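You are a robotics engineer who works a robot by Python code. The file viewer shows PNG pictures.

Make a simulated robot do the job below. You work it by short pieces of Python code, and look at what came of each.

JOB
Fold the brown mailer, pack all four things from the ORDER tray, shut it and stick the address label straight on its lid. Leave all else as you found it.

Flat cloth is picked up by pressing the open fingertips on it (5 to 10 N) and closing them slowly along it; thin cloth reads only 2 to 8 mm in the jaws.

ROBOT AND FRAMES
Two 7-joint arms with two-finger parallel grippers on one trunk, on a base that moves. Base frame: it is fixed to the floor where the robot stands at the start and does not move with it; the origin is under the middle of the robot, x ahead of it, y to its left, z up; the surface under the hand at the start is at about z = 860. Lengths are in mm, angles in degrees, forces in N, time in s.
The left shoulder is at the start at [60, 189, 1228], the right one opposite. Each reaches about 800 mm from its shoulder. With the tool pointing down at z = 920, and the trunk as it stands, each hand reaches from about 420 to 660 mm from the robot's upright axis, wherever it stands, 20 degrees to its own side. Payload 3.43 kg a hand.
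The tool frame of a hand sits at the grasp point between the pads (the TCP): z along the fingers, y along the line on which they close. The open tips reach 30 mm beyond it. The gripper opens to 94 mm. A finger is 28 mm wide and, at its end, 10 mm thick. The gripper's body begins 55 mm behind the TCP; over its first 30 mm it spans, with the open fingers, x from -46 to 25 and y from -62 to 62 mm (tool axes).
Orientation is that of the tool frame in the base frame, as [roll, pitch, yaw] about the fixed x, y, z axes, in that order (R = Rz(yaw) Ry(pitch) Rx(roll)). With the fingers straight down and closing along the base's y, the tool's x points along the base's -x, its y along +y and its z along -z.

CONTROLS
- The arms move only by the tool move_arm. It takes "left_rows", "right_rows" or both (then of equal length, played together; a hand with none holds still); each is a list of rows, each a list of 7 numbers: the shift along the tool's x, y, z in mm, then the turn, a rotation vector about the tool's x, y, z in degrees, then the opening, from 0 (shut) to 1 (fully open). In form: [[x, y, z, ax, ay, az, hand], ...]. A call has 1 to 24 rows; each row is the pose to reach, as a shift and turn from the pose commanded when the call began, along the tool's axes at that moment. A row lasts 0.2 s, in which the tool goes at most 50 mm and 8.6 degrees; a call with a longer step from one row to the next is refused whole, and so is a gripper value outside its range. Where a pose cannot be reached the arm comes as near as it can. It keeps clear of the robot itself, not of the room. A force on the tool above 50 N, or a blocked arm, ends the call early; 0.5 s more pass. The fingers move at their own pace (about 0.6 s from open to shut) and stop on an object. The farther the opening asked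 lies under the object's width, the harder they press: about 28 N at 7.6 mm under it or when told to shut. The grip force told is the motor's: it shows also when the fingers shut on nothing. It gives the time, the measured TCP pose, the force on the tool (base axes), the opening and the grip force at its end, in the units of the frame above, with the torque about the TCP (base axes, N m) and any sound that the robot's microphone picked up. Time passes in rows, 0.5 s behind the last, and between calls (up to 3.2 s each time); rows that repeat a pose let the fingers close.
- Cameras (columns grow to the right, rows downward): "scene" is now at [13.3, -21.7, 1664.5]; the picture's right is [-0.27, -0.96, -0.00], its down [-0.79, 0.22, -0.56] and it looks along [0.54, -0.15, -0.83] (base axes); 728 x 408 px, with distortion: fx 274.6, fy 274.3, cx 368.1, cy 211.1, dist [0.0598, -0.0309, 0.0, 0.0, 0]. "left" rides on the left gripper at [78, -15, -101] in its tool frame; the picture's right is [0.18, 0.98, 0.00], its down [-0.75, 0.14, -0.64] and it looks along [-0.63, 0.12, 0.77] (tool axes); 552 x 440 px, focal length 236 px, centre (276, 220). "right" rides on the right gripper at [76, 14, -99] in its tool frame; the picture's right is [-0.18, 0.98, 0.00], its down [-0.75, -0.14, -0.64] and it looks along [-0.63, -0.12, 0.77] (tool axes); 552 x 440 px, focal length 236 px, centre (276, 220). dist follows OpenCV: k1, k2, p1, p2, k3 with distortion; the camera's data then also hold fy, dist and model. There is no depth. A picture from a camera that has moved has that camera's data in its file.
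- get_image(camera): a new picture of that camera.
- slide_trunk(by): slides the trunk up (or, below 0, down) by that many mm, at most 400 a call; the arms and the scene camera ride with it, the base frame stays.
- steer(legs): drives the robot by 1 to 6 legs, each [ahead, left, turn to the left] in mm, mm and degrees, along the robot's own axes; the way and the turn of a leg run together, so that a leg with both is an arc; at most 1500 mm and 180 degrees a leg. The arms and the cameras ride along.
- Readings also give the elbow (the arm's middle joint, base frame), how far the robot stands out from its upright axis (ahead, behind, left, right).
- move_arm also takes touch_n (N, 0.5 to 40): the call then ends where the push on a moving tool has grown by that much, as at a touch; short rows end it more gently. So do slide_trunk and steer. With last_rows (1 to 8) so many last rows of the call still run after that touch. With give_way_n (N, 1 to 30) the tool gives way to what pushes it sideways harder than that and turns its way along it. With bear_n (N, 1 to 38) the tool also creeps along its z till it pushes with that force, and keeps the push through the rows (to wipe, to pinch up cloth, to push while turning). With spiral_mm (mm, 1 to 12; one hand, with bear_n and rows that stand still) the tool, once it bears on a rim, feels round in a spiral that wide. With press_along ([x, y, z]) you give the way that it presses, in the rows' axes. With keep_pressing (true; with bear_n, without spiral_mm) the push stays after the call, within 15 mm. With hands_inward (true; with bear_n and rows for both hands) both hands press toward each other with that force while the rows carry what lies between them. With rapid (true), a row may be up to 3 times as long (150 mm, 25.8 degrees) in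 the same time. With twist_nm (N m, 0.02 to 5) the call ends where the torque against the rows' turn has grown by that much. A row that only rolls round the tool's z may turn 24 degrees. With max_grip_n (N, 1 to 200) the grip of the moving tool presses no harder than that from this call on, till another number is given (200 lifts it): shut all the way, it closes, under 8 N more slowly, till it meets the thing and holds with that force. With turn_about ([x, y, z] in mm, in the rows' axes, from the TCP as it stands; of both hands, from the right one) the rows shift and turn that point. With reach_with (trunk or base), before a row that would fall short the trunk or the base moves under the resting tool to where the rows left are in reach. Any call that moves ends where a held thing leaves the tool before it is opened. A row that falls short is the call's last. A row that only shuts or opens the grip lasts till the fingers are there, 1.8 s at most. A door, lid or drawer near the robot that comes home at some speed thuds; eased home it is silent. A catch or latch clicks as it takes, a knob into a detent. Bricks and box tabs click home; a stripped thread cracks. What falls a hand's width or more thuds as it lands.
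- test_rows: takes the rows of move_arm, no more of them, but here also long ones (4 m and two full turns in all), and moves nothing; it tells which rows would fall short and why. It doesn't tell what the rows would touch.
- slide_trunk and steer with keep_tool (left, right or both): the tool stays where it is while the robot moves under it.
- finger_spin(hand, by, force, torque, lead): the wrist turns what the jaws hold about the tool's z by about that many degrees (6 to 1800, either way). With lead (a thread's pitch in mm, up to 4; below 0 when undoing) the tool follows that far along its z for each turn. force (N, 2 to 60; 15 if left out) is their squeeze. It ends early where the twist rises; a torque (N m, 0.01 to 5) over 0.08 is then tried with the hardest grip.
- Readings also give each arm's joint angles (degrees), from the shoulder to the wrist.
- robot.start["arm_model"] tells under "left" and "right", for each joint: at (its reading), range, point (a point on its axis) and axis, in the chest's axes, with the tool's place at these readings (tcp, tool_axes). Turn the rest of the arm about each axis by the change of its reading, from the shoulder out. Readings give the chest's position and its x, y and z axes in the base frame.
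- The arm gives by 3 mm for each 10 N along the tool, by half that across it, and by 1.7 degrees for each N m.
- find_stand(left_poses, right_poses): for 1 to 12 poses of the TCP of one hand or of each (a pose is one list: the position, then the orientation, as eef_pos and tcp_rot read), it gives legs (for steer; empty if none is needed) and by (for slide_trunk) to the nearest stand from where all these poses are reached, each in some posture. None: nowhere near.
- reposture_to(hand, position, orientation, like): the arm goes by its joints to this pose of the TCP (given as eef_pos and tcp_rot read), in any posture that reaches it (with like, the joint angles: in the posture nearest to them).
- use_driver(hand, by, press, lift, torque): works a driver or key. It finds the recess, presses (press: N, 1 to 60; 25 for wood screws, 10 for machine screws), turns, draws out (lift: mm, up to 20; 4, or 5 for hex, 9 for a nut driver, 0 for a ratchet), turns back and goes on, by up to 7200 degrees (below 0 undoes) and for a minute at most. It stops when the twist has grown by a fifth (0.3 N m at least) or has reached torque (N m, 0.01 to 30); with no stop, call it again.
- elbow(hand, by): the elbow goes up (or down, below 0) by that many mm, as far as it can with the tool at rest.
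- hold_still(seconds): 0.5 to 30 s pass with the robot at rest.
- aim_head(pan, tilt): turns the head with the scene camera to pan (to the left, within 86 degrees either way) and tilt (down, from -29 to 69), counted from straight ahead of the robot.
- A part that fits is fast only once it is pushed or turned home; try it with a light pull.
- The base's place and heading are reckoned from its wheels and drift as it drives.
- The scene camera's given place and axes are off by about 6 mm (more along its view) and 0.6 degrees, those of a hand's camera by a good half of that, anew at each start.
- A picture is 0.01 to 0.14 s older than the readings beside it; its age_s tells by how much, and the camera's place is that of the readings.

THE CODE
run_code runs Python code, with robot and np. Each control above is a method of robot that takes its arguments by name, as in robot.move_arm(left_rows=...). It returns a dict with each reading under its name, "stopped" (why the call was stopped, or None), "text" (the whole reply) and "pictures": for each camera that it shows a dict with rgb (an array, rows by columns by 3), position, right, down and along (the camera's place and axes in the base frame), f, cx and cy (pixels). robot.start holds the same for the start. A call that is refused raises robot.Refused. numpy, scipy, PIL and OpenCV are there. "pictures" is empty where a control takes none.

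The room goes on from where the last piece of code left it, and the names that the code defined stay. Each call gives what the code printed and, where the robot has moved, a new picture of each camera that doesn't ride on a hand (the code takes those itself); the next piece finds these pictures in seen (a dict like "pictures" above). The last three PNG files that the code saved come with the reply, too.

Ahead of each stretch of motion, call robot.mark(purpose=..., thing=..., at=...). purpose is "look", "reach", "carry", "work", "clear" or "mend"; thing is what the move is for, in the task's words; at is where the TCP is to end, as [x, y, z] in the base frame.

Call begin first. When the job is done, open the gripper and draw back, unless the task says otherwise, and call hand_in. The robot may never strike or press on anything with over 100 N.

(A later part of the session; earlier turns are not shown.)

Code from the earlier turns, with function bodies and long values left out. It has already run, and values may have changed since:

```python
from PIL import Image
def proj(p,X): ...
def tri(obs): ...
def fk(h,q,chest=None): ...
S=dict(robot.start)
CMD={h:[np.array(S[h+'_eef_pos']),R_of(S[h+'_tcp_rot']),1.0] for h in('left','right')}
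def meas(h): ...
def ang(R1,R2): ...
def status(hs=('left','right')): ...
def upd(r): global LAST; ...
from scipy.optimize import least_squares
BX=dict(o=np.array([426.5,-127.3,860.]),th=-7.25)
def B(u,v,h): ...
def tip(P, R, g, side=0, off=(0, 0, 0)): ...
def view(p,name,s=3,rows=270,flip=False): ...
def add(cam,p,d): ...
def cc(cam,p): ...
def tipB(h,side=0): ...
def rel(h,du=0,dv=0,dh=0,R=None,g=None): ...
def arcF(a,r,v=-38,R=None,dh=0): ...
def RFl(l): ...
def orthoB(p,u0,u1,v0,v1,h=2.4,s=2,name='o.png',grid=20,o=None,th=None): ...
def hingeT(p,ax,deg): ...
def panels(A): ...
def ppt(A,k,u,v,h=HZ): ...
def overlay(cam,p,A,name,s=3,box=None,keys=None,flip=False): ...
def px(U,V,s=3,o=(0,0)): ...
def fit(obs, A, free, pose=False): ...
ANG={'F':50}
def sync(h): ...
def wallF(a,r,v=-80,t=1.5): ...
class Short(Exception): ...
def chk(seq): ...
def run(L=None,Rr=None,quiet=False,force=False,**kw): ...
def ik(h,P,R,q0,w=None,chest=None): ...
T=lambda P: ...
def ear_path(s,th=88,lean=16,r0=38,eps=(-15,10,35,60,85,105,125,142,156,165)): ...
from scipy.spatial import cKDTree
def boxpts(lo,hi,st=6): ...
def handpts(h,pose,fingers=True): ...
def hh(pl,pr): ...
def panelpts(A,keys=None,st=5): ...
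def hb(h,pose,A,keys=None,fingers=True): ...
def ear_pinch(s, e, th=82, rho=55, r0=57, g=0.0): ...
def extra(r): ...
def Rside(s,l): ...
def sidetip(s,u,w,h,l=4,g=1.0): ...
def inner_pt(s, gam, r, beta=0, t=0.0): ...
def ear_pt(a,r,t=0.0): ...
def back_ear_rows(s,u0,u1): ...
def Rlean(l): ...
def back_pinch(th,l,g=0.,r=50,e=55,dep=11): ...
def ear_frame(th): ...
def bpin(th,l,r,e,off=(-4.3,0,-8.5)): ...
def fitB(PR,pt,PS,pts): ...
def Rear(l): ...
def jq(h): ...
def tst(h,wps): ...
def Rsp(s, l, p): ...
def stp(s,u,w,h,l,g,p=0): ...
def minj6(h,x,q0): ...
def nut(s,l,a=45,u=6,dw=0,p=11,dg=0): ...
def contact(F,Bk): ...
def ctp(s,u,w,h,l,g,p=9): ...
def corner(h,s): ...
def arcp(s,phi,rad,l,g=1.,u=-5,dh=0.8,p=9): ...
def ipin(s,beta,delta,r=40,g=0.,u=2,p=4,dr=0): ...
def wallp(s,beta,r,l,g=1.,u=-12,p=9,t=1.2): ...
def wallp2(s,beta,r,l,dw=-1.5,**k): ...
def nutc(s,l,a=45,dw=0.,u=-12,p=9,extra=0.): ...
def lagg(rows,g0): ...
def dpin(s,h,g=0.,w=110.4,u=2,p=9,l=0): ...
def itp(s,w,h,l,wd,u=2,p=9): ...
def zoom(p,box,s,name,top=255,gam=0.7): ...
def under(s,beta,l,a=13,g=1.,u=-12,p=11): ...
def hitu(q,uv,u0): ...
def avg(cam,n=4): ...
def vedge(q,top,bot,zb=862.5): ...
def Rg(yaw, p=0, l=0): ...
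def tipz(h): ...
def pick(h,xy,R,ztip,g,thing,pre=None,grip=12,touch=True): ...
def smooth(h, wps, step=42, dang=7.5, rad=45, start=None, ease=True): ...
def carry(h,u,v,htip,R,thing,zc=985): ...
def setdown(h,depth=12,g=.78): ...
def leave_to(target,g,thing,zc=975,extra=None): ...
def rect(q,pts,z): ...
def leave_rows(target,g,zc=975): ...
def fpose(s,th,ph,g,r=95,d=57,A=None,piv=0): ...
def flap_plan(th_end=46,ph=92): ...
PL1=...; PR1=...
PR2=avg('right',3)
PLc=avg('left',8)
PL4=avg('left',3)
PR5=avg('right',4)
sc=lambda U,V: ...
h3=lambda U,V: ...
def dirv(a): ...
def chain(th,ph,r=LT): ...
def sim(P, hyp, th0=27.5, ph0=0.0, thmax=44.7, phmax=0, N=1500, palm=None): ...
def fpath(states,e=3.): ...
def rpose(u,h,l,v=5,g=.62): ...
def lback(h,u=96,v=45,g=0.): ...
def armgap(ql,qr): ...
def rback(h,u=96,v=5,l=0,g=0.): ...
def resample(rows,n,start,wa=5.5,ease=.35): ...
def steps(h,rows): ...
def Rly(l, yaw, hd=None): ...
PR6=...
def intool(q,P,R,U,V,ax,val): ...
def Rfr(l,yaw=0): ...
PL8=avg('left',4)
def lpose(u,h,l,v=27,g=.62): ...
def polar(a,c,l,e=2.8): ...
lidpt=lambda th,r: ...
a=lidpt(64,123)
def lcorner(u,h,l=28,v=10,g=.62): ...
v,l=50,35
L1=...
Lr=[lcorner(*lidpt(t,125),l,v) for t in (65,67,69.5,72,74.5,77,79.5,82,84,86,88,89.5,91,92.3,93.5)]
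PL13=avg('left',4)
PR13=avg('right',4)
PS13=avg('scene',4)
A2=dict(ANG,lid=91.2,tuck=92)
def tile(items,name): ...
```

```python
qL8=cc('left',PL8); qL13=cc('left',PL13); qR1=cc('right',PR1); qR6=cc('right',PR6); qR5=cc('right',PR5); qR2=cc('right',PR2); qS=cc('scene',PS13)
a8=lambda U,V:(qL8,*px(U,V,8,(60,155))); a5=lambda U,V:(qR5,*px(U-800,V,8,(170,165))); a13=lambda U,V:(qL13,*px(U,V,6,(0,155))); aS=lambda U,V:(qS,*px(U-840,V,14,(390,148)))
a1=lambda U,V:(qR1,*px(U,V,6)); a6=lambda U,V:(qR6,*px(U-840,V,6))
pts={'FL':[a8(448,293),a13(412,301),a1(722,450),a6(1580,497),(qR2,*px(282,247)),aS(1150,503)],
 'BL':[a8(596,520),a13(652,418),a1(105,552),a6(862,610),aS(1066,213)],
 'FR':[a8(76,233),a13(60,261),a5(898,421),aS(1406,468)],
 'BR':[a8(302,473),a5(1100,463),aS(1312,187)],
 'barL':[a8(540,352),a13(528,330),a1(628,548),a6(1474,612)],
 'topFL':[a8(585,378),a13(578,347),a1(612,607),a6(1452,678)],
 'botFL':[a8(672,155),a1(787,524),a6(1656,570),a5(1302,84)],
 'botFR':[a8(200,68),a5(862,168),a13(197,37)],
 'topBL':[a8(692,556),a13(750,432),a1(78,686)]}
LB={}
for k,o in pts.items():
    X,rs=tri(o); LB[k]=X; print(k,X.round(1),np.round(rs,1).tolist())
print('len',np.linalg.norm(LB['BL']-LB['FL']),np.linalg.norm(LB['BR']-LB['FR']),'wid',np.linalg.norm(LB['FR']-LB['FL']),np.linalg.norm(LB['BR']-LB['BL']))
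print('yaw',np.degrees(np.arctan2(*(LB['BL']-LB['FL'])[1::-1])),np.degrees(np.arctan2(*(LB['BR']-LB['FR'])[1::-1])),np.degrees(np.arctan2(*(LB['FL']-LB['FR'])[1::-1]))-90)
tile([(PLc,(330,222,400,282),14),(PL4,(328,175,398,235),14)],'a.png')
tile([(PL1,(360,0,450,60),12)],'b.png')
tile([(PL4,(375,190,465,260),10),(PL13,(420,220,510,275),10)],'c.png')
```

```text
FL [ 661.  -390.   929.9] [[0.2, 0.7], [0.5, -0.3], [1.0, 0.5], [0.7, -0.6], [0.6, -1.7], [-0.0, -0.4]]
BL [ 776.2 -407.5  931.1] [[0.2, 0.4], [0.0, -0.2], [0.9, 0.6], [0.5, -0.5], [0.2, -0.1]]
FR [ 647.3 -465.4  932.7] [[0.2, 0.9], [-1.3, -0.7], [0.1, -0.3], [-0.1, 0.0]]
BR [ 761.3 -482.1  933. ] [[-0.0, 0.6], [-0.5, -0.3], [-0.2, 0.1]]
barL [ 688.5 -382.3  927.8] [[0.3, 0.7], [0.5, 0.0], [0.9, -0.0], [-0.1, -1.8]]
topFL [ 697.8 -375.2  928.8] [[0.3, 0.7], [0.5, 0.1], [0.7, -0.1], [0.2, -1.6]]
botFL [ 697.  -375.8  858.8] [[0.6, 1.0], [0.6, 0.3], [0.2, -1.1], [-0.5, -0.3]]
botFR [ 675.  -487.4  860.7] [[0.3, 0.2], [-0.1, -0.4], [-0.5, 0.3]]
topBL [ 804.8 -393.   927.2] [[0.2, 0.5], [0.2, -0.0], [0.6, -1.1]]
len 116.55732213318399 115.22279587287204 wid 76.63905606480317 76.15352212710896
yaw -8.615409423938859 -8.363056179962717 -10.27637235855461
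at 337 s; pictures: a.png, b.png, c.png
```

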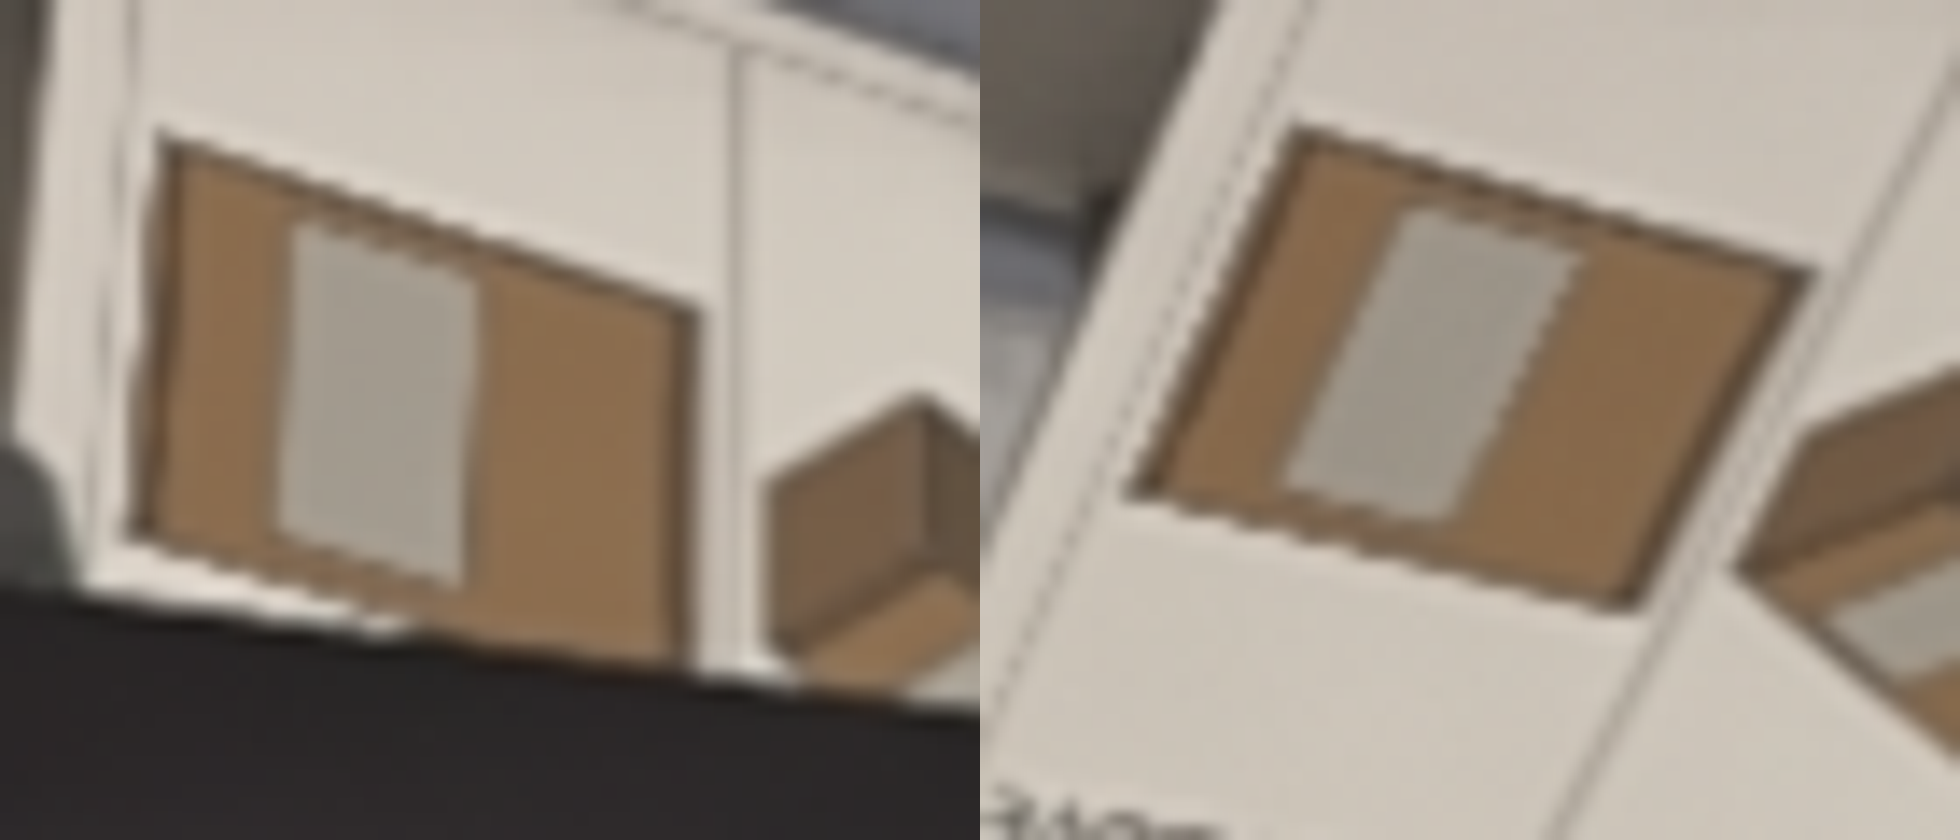

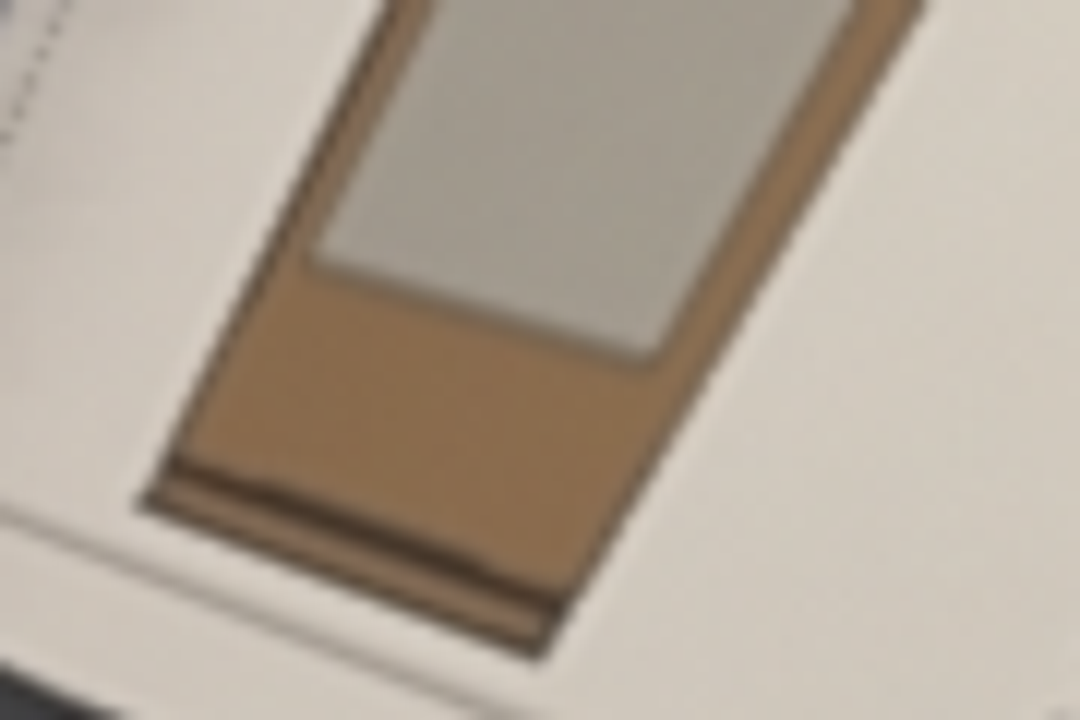

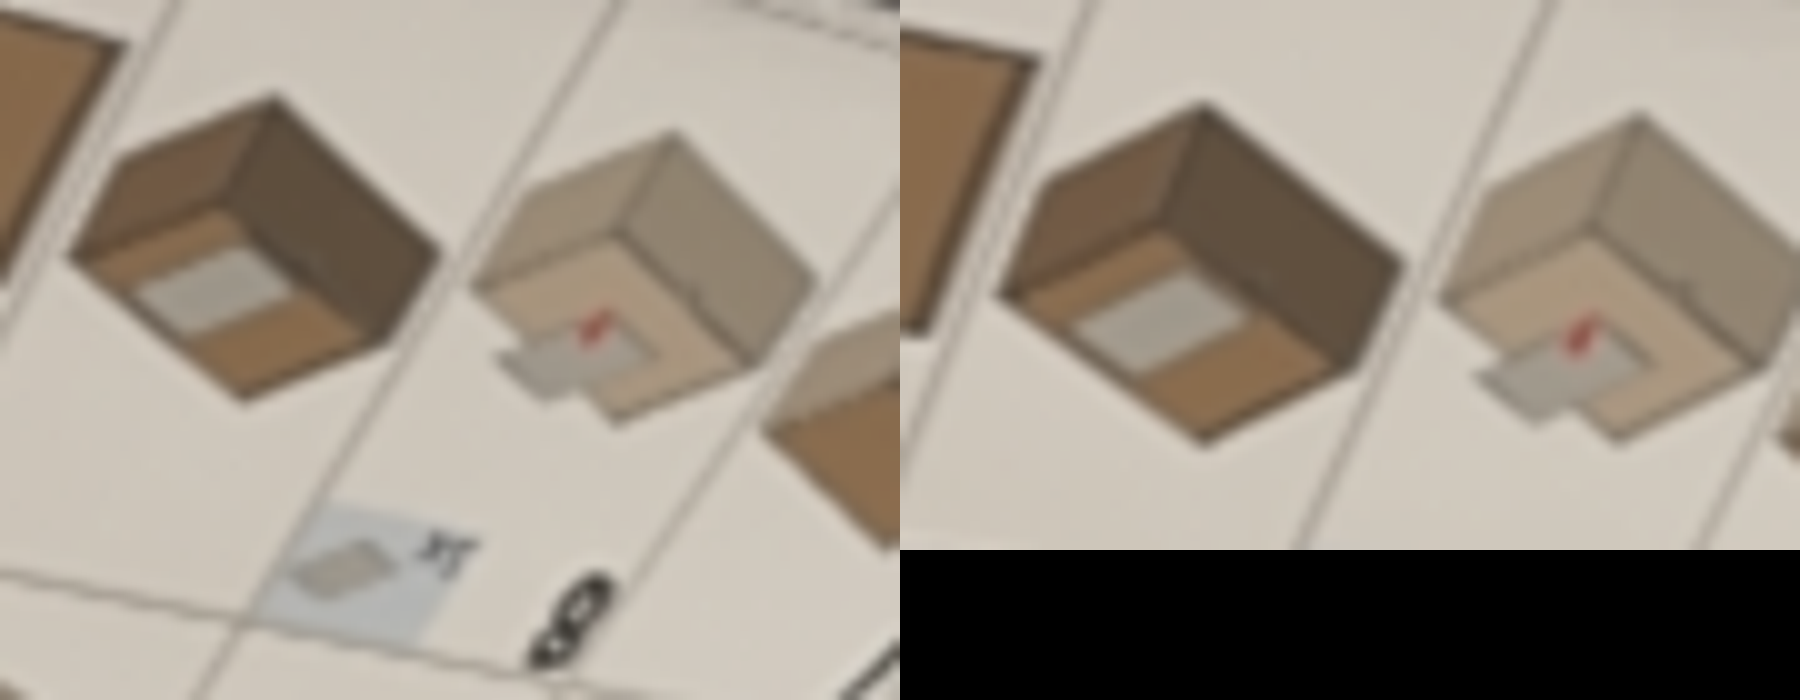

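```python
import cv2
Hm=cv2.getPerspectiveTransform(np.float32([(1293,125),(1820,270),(1640,613),(1122,495)]),np.float32([(-72.5,-113.7),(-72.5,113.7),(72.5,113.7),(72.5,-113.7)]))
print(cv2.perspectiveTransform(np.float32([[(1403,200),(1592,255),(1448,527),(1276,487)]]),Hm).round(1))
print(S['stands out'],S['trunk travel left (down, up)'],S['chest position'])
LF_=(LB['FL']+LB['FR'])/2; LYAW=-9.0; LZ=931.3
def Rlab(yaw,p,roll=90):
    # fingers point along heading yaw, pitched down by p; closing axis vertical; roll=+90: camera on the right side, -90: on the left
    f=np.array([np.cos(np.radians(yaw)),np.sin(np.radians(yaw)),0]); lft=np.array([-f[1],f[0],0]); z=f*np.cos(np.radians(p))-np.array([0,0,1])*np.sin(np.radians(p))
    x=-lft if roll>0 else lft
    return np.column_stack([x,np.cross(z,x),z])
fl=np.array([np.cos(np.radians(LYAW)),np.sin(np.radians(LYAW)),0])
for dz in (0,-100,-200,-300):
  ch=np.array(S['chest position'])+[0,0,dz]
  for p in (0,15):
    for roll in (90,):
        out=[]
        q=np.array([20,60,-10,100,0,-60,-95.])
        for P,yaw in [(LF_+fl*18,LYAW),(LF_-fl*50,LYAW),(B(-40,-15,130),BX['th']),(B(-40,-15,100),BX['th'])]:
            x=tip(P,Rlab(yaw,p,roll),0); q,e=ik('right',x[0],x[1],q,chest=ch); out.append((q.round(0).tolist(),round(e,1),fk('right',q,ch)[2][3].round(0).tolist()))
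        print(dz,p,roll); [print('    ',o) for o in out]
```

```text
[[[-57.3 -60.7]
  [-55.9  20.9]
  [ 56.4  17.8]
  [ 56.4 -56.9]]]
[630.0, 230.0, 281.0, 262.0] [-960.0, 30.0] [3.0, -1.0, 1386.2]
0 0 90
     ([28.0, 136.0, -12.0, 20.0, -23.0, -52.0, -77.0], np.float64(26.9), [259.0, -294.0, 1156.0])
     ([32.0, 127.0, -2.0, 33.0, -24.0, -70.0, -81.0], np.float64(0.0), [262.0, -314.0, 1171.0])
     ([-25.0, 97.0, 30.0, 81.0, 36.0, -113.0, -74.0], np.float64(0.0), [301.0, -76.0, 1246.0])
     ([-25.0, 103.0, 27.0, 74.0, 35.0, -110.0, -76.0], np.float64(0.0), [290.0, -81.0, 1220.0])
0 15 90
     ([28.0, 125.0, -12.0, 34.0, -27.0, -45.0, -76.0], np.float64(0.1), [294.0, -312.0, 1202.0])
     ([32.0, 109.0, -1.0, 61.0, -24.0, -65.0, -85.0], np.float64(0.0), [309.0, -340.0, 1252.0])
     ([-24.0, 89.0, 23.0, 100.0, 31.0, -103.0, -73.0], np.float64(0.0), [330.0, -70.0, 1298.0])
     ([-24.0, 95.0, 21.0, 94.0, 31.0, -101.0, -74.0], np.float64(0.0), [323.0, -73.0, 1272.0])
-100 0 90
     ([28.0, 109.0, -9.0, 58.0, -21.0, -70.0, -83.0], np.float64(0.0), [325.0, -332.0, 1171.0])
     ([32.0, 101.0, -2.0, 76.0, -23.0, -85.0, -88.0], np.float64(0.0), [323.0, -352.0, 1198.0])
     ([-25.0, 70.0, 46.0, 95.0, 37.0, -115.0, -72.0], np.float64(0.0), [313.0, -70.0, 1241.0])
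     ([-25.0, 77.0, 44.0, 89.0, 36.0, -114.0, -73.0], np.float64(0.0), [309.0, -72.0, 1213.0])
-100 15 90
     ([28.0, 97.0, -7.0, 72.0, -22.0, -57.0, -83.0], np.float64(0.0), [342.0, -338.0, 1237.0])
     ([32.0, 89.0, -1.0, 88.0, -23.0, -71.0, -88.0], np.float64(0.0), [334.0, -355.0, 1259.0])
     ([-24.0, 73.0, 19.0, 123.0, 31.0, -106.0, -71.0], np.float64(0.0), [345.0, -64.0, 1290.0])
     ([-24.0, 79.0, 19.0, 118.0, 31.0, -106.0, -71.0], np.float64(0.0), [344.0, -64.0, 1260.0])
-200 0 90
     ([28.0, 88.0, -6.0, 82.0, -20.0, -75.0, -84.0], np.float64(0.0), [344.0, -342.0, 1181.0])
     ([32.0, 82.0, -0.0, 96.0, -23.0, -88.0, -89.0], np.float64(0.0), [333.0, -358.0, 1200.0])
     ([-25.0, 50.0, 44.0, 116.0, 37.0, -115.0, -72.0], np.float64(0.0), [313.0, -71.0, 1241.0])
     ([-25.0, 55.0, 48.0, 108.0, 37.0, -115.0, -72.0], np.float64(0.0), [313.0, -71.0, 1211.0])
-200 15 90
     ([28.0, 78.0, -7.0, 90.0, -22.0, -57.0, -83.0], np.float64(0.0), [342.0, -338.0, 1237.0])
     ([32.0, 72.0, -1.0, 104.0, -23.0, -70.0, -88.0], np.float64(0.0), [328.0, -352.0, 1258.0])
     ([-24.0, 54.0, 17.0, 141.0, 31.0, -102.0, -74.0], np.float64(0.0), [327.0, -72.0, 1300.0])
     ([-24.0, 60.0, 18.0, 136.0, 31.0, -104.0, -73.0], np.float64(0.0), [336.0, -68.0, 1265.0])
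-300 0 90
     ([28.0, 71.0, -6.0, 96.0, -21.0, -72.0, -83.0], np.float64(0.0), [333.0, -336.0, 1175.0])
     ([32.0, 65.0, -1.0, 110.0, -23.0, -84.0, -87.0], np.float64(0.0), [317.0, -348.0, 1196.0])
     ([-25.0, 44.0, 17.0, 146.0, 36.0, -113.0, -74.0], np.float64(0.0), [304.0, -75.0, 1245.0])
     ([-25.0, 47.0, 25.0, 138.0, 37.0, -115.0, -72.0], np.float64(0.0), [313.0, -71.0, 1211.0])
-300 15 90
     ([28.0, 63.0, -9.0, 100.0, -24.0, -52.0, -80.0], np.float64(0.0), [319.0, -326.0, 1222.0])
     ([32.0, 56.0, -4.0, 115.0, -25.0, -63.0, -84.0], np.float64(0.0), [299.0, -334.0, 1247.0])
     ([-24.0, 23.0, 22.0, 147.0, 30.0, -85.0, -84.0], np.float64(0.0), [242.0, -109.0, 1323.0])
     ([-24.0, 29.0, 26.0, 143.0, 30.0, -90.0, -81.0], np.float64(0.0), [269.0, -97.0, 1289.0])
at 337 s; pictures: none, as the robot has not moved
```

```python
Lr=[rel('left',0,0,5),rel('left',0,0,11),rel('left',-1,0,20)]
robot.mark(purpose='clear',thing='mailer lid',at=list(map(float,Lr[-1][0])))
r=run(L=Lr); print(tipB('left').round(1)); status(['right'])
PL14=avg('left',4); PR14=avg('right',4)
A2=dict(ANG,lid=91.2,tuck=92)
view(PL14,'a.png',rows=300); view(PR14,'b.png',rows=300)
```

```text
left: p[436.8, -78.3, 989.4] r[-179.5, 34.9, 172.7] F[0.4, 0.0, 0.1] T[0.0, 0.01, 0.03] w57.7 g0.0 q[-44, 44, 70, 47, -118, 22, 151]
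[-45.   51.  104.8]
 right: p[580.5, -127.6, 898.6] r[-179.7, 0.2, -97.1] F[0.1, 0.4, 0.1] T[0.02, -0.03, 0.0] w0.0 g21.7 q[-7, 110, -3, 22, 0, 50, -76]
at 338 s; pictures: scene, a.png, b.png
```

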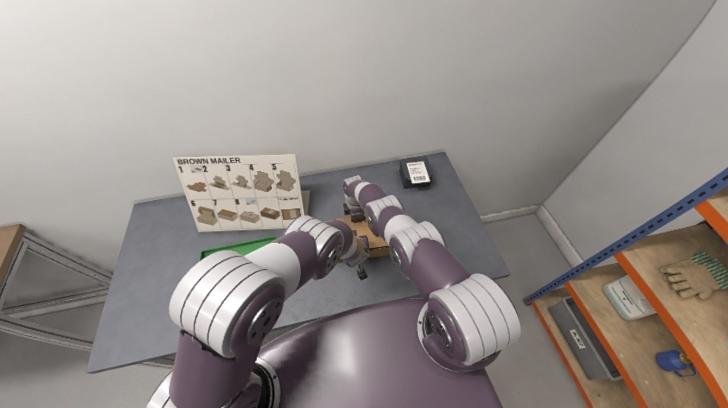

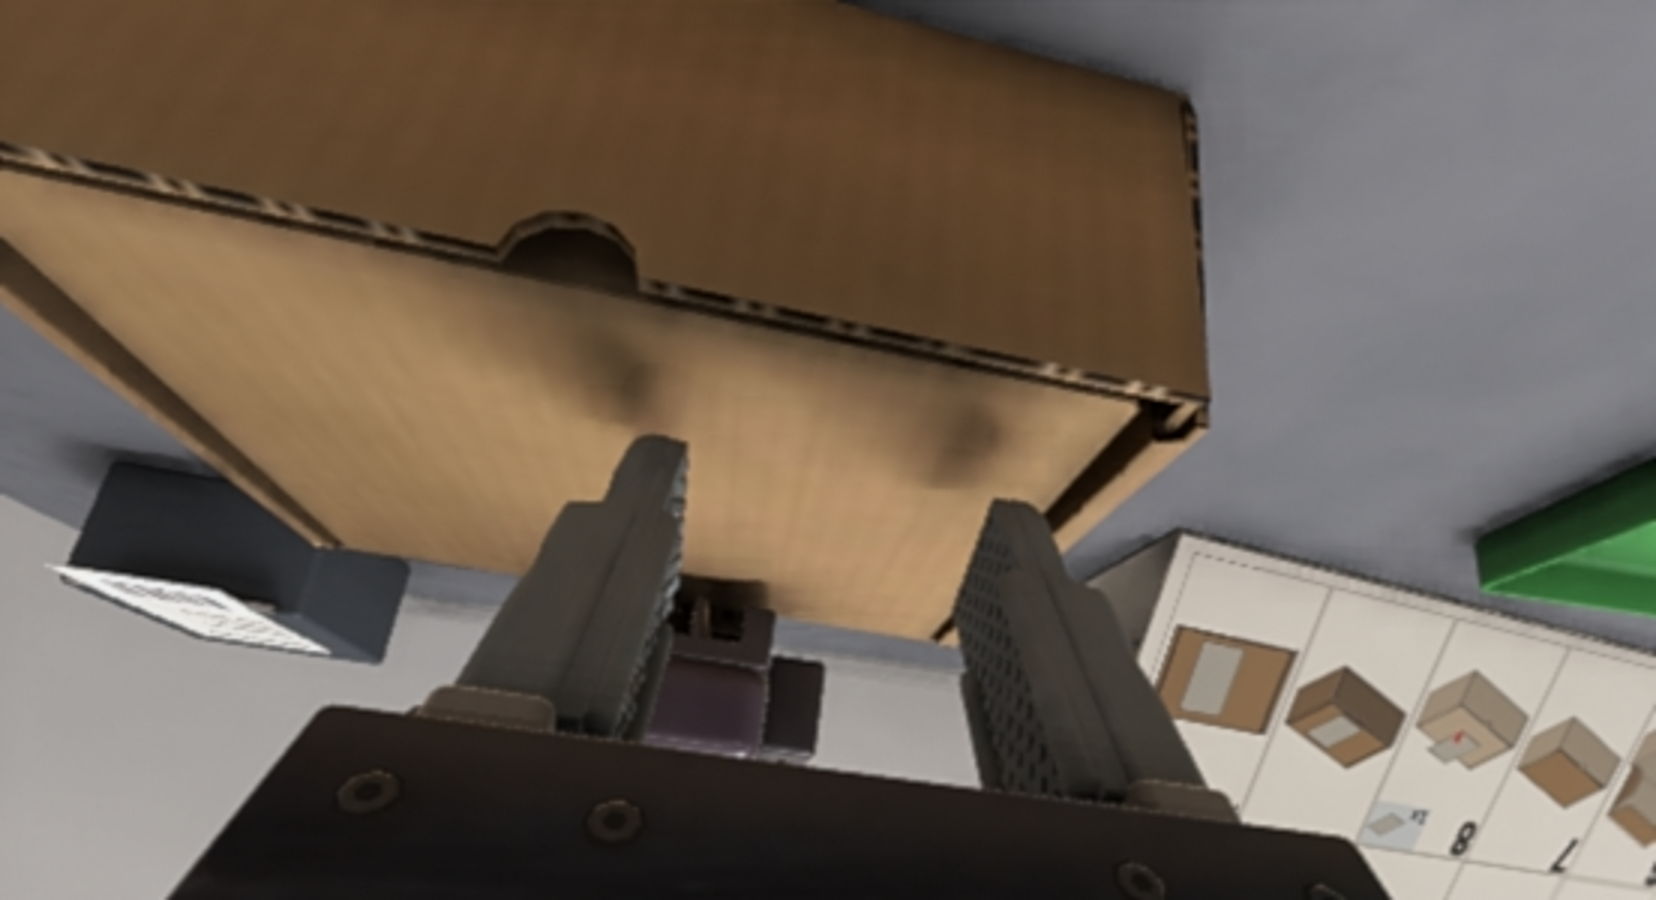

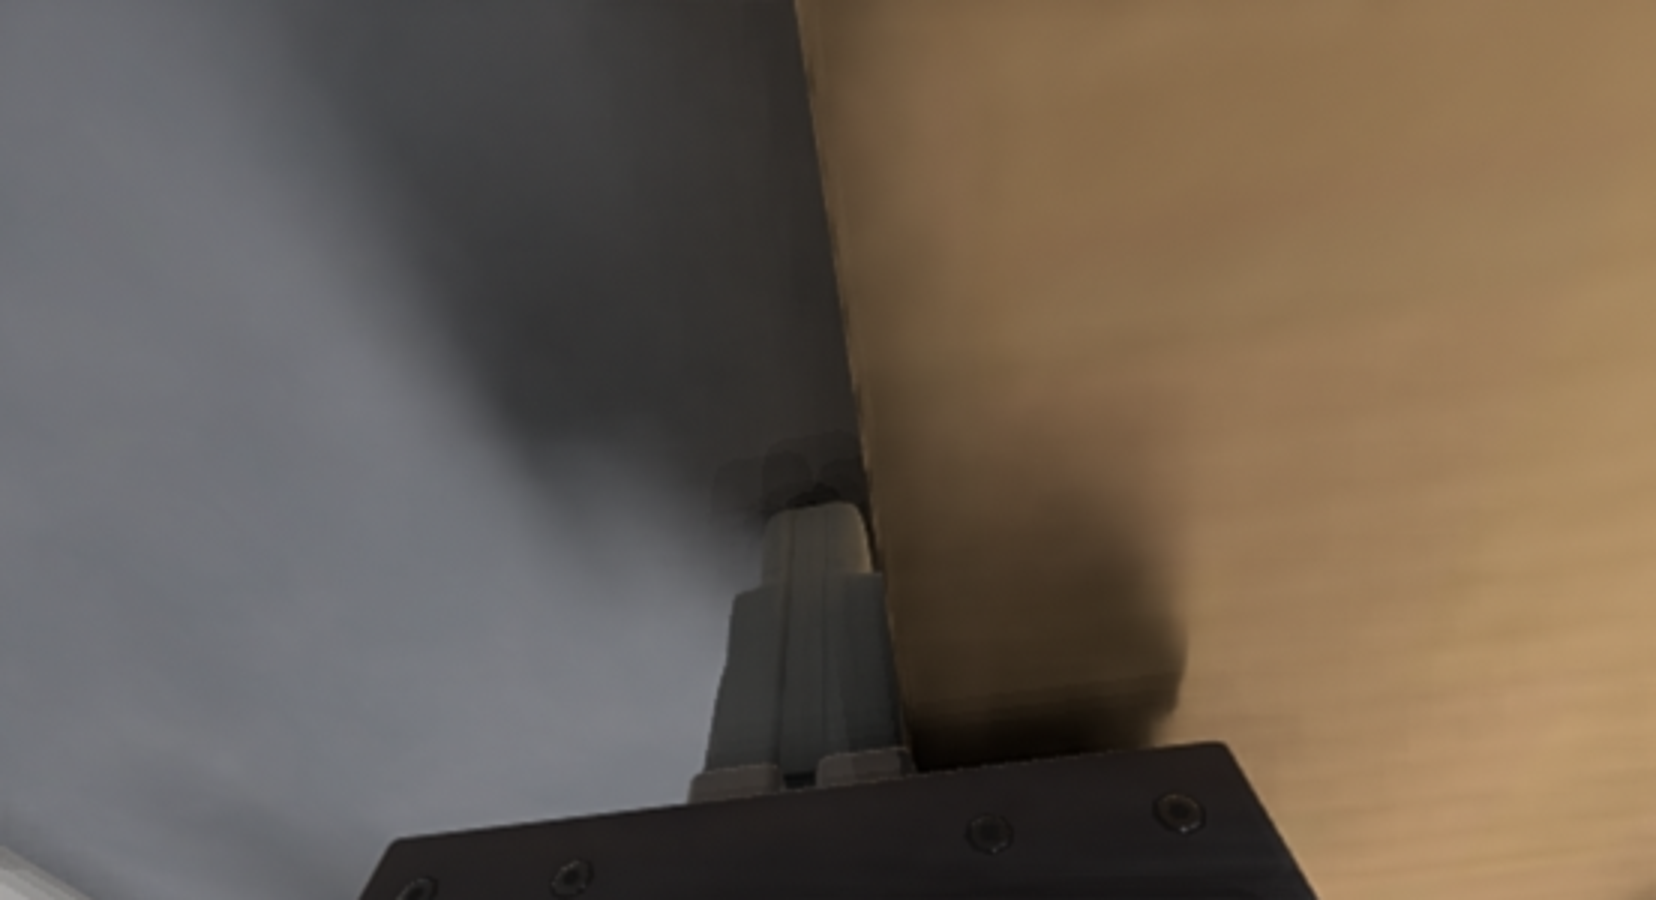

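```python
ANG.update(lid=91.8,tuck=90,dL=89,dR=89)
def armgap2(ql,qr,ch):
    pl_,Rl_,Jl=fk('left',ql,ch); pr_,Rr2,Jr=fk('right',qr,ch)
    seg=lambda J,p,R:np.vstack([np.linspace(J[1],J[3],20),np.linspace(J[3],J[5],20),np.linspace(J[5],p-R[:,2]*70,15)])
    return cKDTree(seg(Jl,pl_,Rl_)).query(seg(Jr,pr_,Rr2))[0].min()
print(armgap2(np.array(S['left_joint angles']),np.array(S['right_joint angles']),None))
for dz in (-70,-110,-150):
    ch=np.array(S['chest position'])+[0,0,dz]
    xr=tip(B(-39,-20,99),Rlab(BX['th'],7),0); qr,e=ik('right',xr[0],xr[1],[-25,77,20,100,33,-108,-73],chest=ch); print(dz,'R',qr.round(0),round(e,1),fk('right',qr,ch)[2][[3,5]].round(0).tolist())
    for yaw,p in [(-30,15),(-30,22),(-40,25),(-55,25),(-60,35)]:
        xl=tip(B(38,-20,88),Rg(BX['th']+yaw,p),0); ql,e=ik('left',xl[0],xl[1],[-36,75,10,50,0,35,0],chest=ch)
        print('   L',yaw,p,ql.round(0),round(e,1),'gap',round(armgap2(ql,qr,ch)),'hh',round(hh(xl,xr)))
```

```text
125.71980428252768
-70 R [ -23.   87.   26.  100.   33. -112.  -72.] 0.0 [[329.0, -74.0, 1232.0], [219.0, -121.0, 988.0]]
   L -30 15 [-37.  72.  12.  53.   0.  28.  -1.] 0.0 gap 71 hh 21
   L -30 22 [-37.  66.  18.  60.   1.  14.  -1.] 0.0 gap 65 hh 7
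   L -40 25 [-35.  59.  34.  49.  22.  14. -33.] 0.0 gap 70 hh 27
   L -55 25 [-32.  59.  40.  39.  32.  24. -58.] 0.0 gap 85 hh 36
   L -60 35 [-29.  56.  69.   5.  46.  30. -76.] 0.0 gap 103 hh 28
-110 R [ -23.   79.   28.  108.   34. -113.  -71.] 0.0 [[336.0, -71.0, 1229.0], [219.0, -121.0, 988.0]]
   L -30 15 [-37.  65.  13.  57.   0.  30.  -1.] 0.0 gap 64 hh 21
   L -30 22 [-37.  60.  18.  64.   1.  16.  -1.] 0.0 gap 58 hh 7
   L -40 25 [-35.  54.  31.  57.  21.  15. -32.] 0.0 gap 63 hh 27
   L -55 25 [-32.  53.  37.  47.  32.  24. -57.] 0.0 gap 80 hh 36
   L -60 35 [-29.  46.  69.  15.  47.  29. -76.] 0.0 gap 98 hh 28
-150 R [ -23.   71.   28.  116.   34. -114.  -71.] 0.0 [[339.0, -70.0, 1227.0], [219.0, -121.0, 988.0]]
   L -30 15 [-37.  60.  12.  61.   0.  32.  -1.] 0.0 gap 58 hh 21
   L -30 22 [-37.  55.  17.  68.   1.  19.  -1.] 0.0 gap 52 hh 7
   L -40 25 [-35.  50.  26.  64.  19.  17. -29.] 0.0 gap 59 hh 27
   L -55 25 [-32.  49.  33.  54.  30.  25. -56.] 0.0 gap 76 hh 36
   L -60 35 [-29.  38.  66.  26.  47.  29. -77.] 0.0 gap 95 hh 28
at 338 s; pictures: none, as the robot has not moved
```

```python
GY=22.; ll=np.array([-fl[1],fl[0],0])
G=np.r_[LF_[:2],LZ]+fl*17.5+ll*2; RG=Rlab(LYAW+GY,0); hd=RG[:,2]
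DZ=-110; ch=np.array(S['chest position'])+[0,0,DZ]
for nm,x in [('grip',tip(G,RG,0)),('pre',tip(G-hd*45,RG,0)),('lift',tip(G-hd*20+[0,0,60],RG,0)),('place',tip(B(-40,-18,99),Rlab(BX['th']+GY,7),0))]:
    qr,e=ik('right',x[0],x[1],[20,80,0,100,-30,-90,-90],chest=ch); print(nm,qr.round(0),round(e,1),fk('right',qr,ch)[2][[3,5]].round(0).tolist())
xl=tip(B(38,-20,88),Rg(BX['th']-30,15),0); ql,e=ik('left',xl[0],xl[1],[-36,75,10,50,0,35,0],chest=ch); print('gap',armgap2(ql,qr,ch),hh(xl,x))
HOV=tip(G-hd*45+[0,0,-DZ],RG,.3)
def Rlean(l,hdg):
    return Rlab(hdg,90-l)
print(ang(Rlean(0,BX['th']),Rear(0)))
PARK=tip(B(10,55,285),Rg(BX['th']-28,16),0.)
LFn=smooth('left',[tip(B(-55,105,170),Rg(BX['th']-6,30),.4),tip(B(-25,110,270),Rg(BX['th']-22,18),.1),PARK],step=4,dang=1,ease=False,rad=40)
for h1,h2 in [(-12,-16),(-15,-22),(-9,-10),(-18,-28)]:
    RF=smooth('right',[rback(22,96,21),rback(112,102,12),tip([600,-250,1010],Rlean(28,h1),.1),tip([600,-350,1035],Rlean(60,h2),.2),HOV],step=4,dang=1,ease=False,rad=40)
    n=22; Rrr=resample(RF,n,CMD['right'],ease=.2); Lr=resample(LFn,n-6,CMD['left']); Lr=Lr+[Lr[-1]]*6
    t=chk({'left':Lr,'right':Rrr}); print(h1,h2,t[:200],steps('left',Lr),steps('right',Rrr))
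    if 'every row' in t: break
print([int(hb('right',x,ANG,['lid','B','sR'])) for x in Rrr],[int(hh(a,b)) for a,b in zip(Lr,Rrr)])
```

```text
grip [ 38. 121. -13.  30. -58. -65. -56.] 0.1 [[280.0, -356.0, 1111.0], [443.0, -481.0, 931.0]]
pre [ 42. 111. -10.  52. -58. -75. -67.] 0.0 [[283.0, -387.0, 1155.0], [399.0, -491.0, 931.0]]
lift [ 39. 100. -10.  64. -55. -74. -68.] 0.0 [[306.0, -389.0, 1218.0], [423.0, -486.0, 991.0]]
place [   7.   74.   38.  103.  -23. -115. -103.] 0.0 [[347.0, -222.0, 1230.0], [224.0, -208.0, 988.0]]
gap 157.4785298563355 37.910455701889745
3.5083546492674376e-15
-12 -16 right hand would fall short: row 13, 14, 15, 16, 17, 18, 19, 20, 21, 22 (row 13: joint 3, 5 at its end (1 is at the shoulder); short by 19.0 mm and 6.0 degrees; another posture of the arm reaches the  (np.float64(3.4), 18) (np.float64(5.8), 28)
-15 -22 right hand would fall short: row 14, 15, 16, 17, 18, 19, 20, 21, 22 (row 14: joint 3, 5 at its end (1 is at the shoulder); short by 19.0 mm and 6.0 degrees; another posture of the arm reaches the last (np.float64(3.4), 18) (np.float64(6.0), 29)
-9 -10 every row is in reach (np.float64(3.4), 18) (np.float64(5.6), 27)
[2, 5, 17, 27, 41, 48, 55, 61, 67, 72, 77, 83, 87, 85, 86, 92, 101, 111, 123, 135, 147, 159] [65, 72, 78, 85, 81, 75, 81, 96, 104, 111, 123, 136, 150, 167, 176, 187, 209, 230, 251, 269, 286, 302]
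at 338 s; pictures: scene
```

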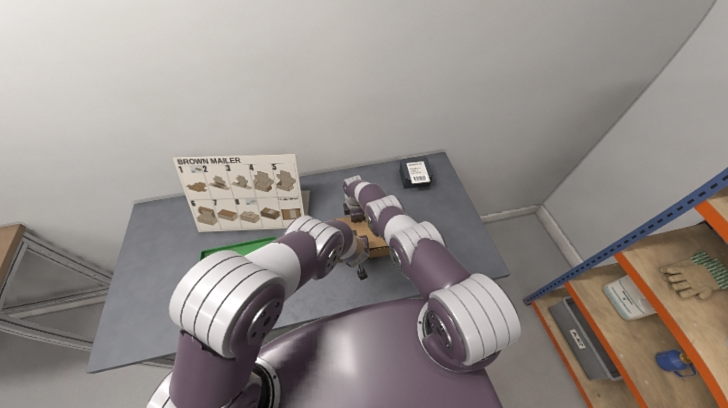

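```python
n=18; Rrr=resample(RF,n,CMD['right'],ease=.25); Lr=resample(LFn,n-5,CMD['left']); Lr=Lr+[Lr[-1]]*5
t=chk({'left':Lr,'right':Rrr}); print(t[:100],steps('right',Rrr))
if 'every row' not in t:
    n=22; Rrr=resample(RF,n,CMD['right'],ease=.2); Lr=resample(LFn,n-6,CMD['left']); Lr=Lr+[Lr[-1]]*6
robot.mark(purpose='reach',thing='address label',at=list(map(float,HOV[0]+[0,0,DZ])))
r=run(L=Lr,Rr=Rrr)
PR15=avg('right',4); PL15=avg('left',4); PS15=avg('scene',4)
view(PR15,'a.png',rows=330); view(PL15,'b.png',rows=330)
```

```text
every row is in reach (np.float64(7.0), 32)
  left off by [-1.6  3.1 -1.6] mm, 3.7 deg
 left: p[500.9, -75.9, 1172.2] r[-176.6, 17.7, 144.7] F[0.3, 0.1, 0.3] T[0.01, -0.01, -0.01] w0.1 g21.9 q[-29, 41, 18, 83, -165, -21, 160]
 right: p[598.1, -446.3, 1044.5] r[-89.9, -0.2, -77.0] F[0.3, 1.3, -0.2] T[0.02, 0.04, 0.05] w28.1 g0.2 q[42, 99, 29, 14, -61, -70, -58]
at 345 s; pictures: scene, a.png, b.png
```

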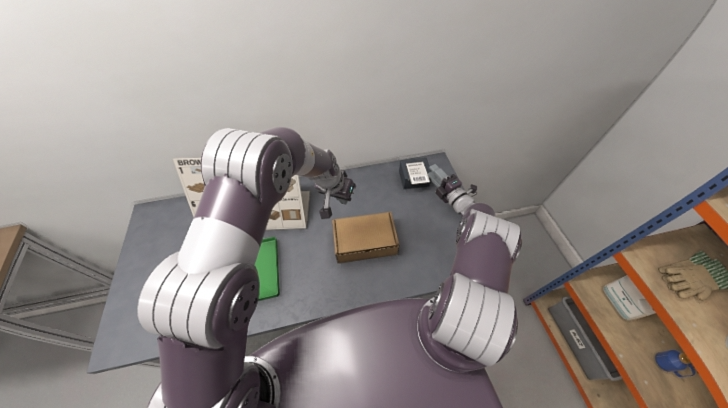

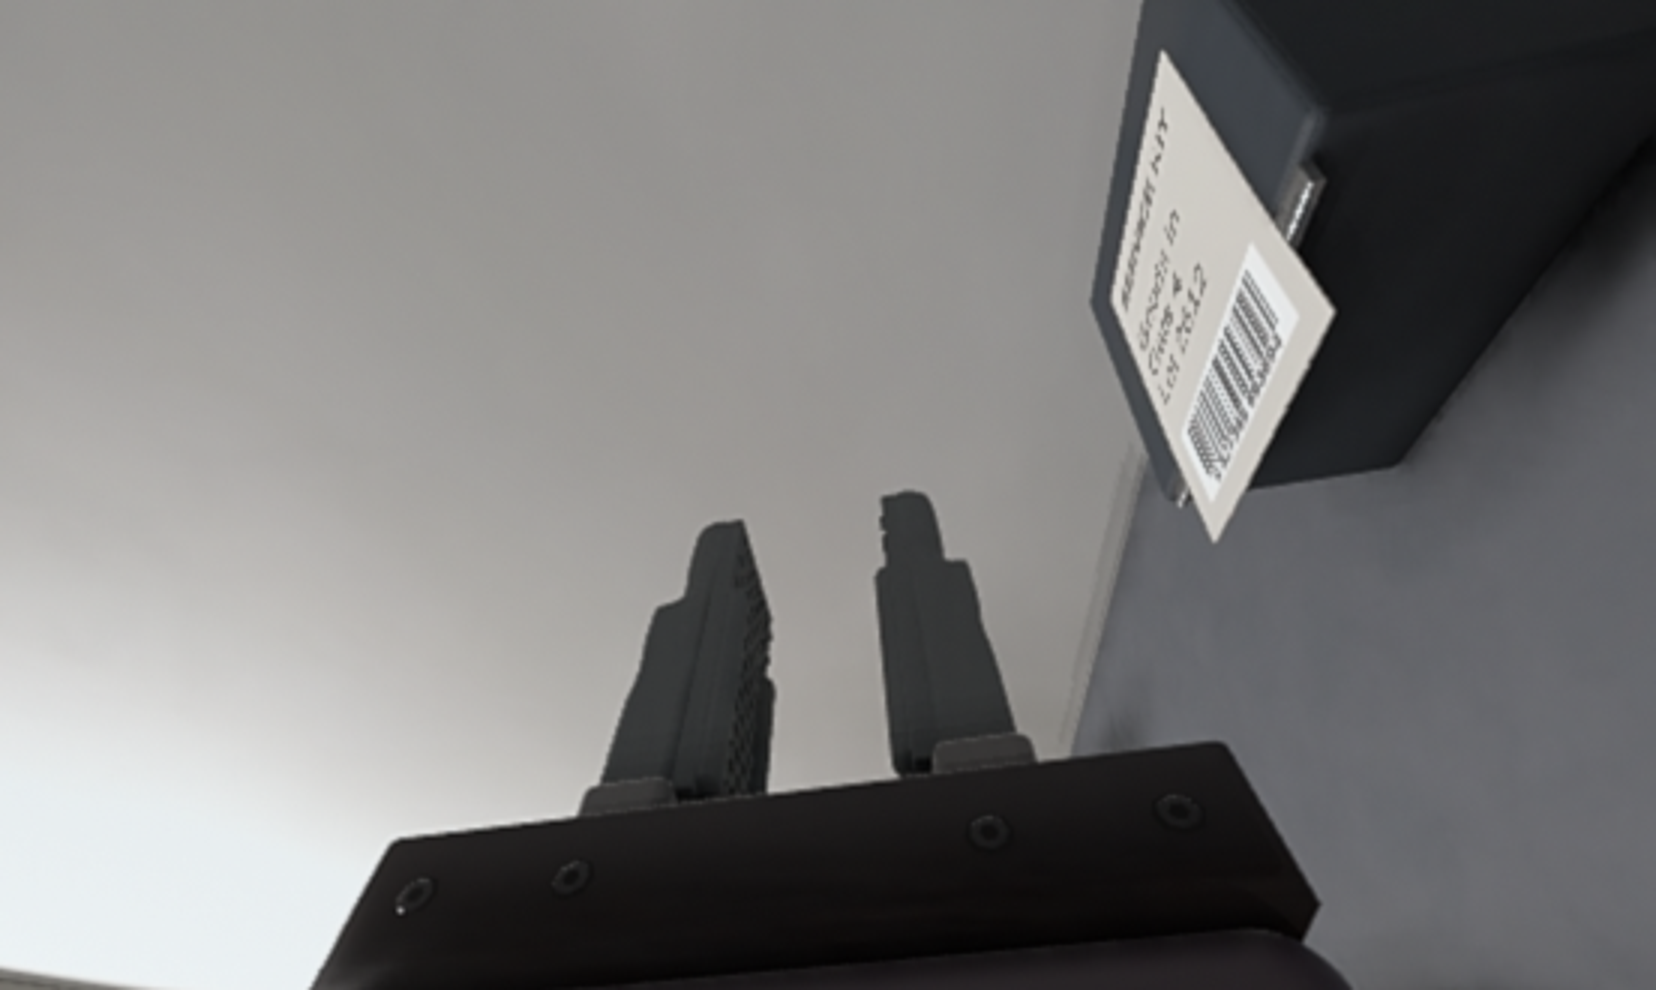

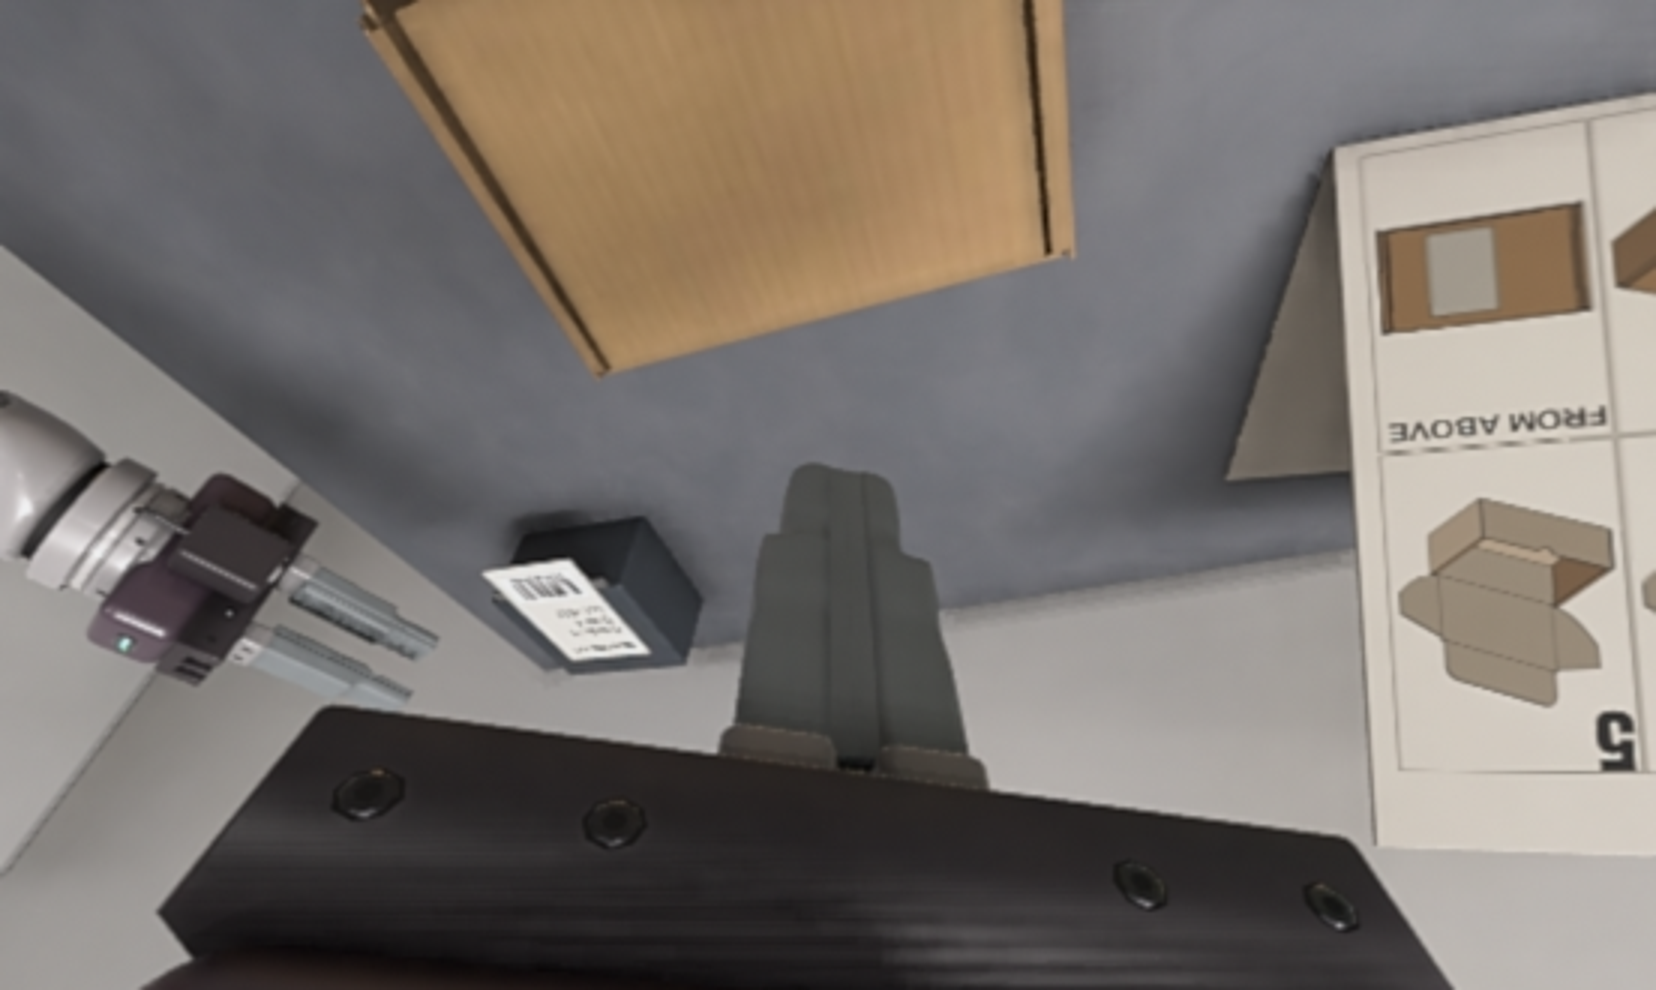

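```python
qR15=cc('right',PR15)
c15={'BR':(1163,49),'FR':(1336,311),'FL':(1215,542),'BL':(1111,302)}
def labcorn(x):
    f=np.array([np.cos(np.radians(x[3])),np.sin(np.radians(x[3])),0]); l=np.array([-f[1],f[0],0]); o=np.array(x[:3])
    return {'FL':o+l*x[5]/2,'FR':o-l*x[5]/2,'BL':o+l*x[5]/2+f*x[4],'BR':o-l*x[5]/2+f*x[4]}
def rs(x,only=False):
    Cn=labcorn(x); o=[proj(qR15,Cn[k])-np.array(px(*p)) for k,p in c15.items()]
    if only: return np.r_[np.concatenate(o),(x[4]-116)*2]
    return np.concatenate(o+[proj(q,Cn[k])-np.array([u,v]) for k in c15 for q,u,v in pts[k]])
for only in (False,True):
    s=least_squares(rs,[654,-428,931,-9,116,76],args=(only,)); print(s.x.round(1),np.abs(s.fun).max().round(1))
print(meas('right')[0],CMD['right'][0])
sync('left')
r=robot.slide_trunk(by=DZ); upd(r); sync('left'); sync('right'); status()
PR16=avg('right',4); PL16=avg('left',4); PS16=avg('scene',4)
view(PR16,'a.png',rows=330); view(PL16,'b.png',rows=330)
```

```text
[ 654.7 -427.5  934.2   -8.5  115.2   76.1] 2.4
[ 659.4 -425.   933.2   -8.6  116.    77.5] 1.0
[ 598.1 -446.3 1044.5] [ 598.69977535 -445.31928452 1041.3       ]
 left: p[500.7, -75.7, 1063.0] r[-176.8, 17.7, 144.6] F[0.0, 1.8, -0.5] T[-0.02, -0.01, 0.03] w0.1 g22.2 q[-29, 47, 12, 87, -163, -18, 158]
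 right: p[596.5, -445.7, 934.7] r[-89.9, -0.3, -77.0] F[0.8, 0.2, 0.5] T[0.02, -0.03, 0.01] w28.1 g0.0 q[42, 109, 15, 18, -61, -70, -58]
at 347 s; pictures: scene, a.png, b.png
```

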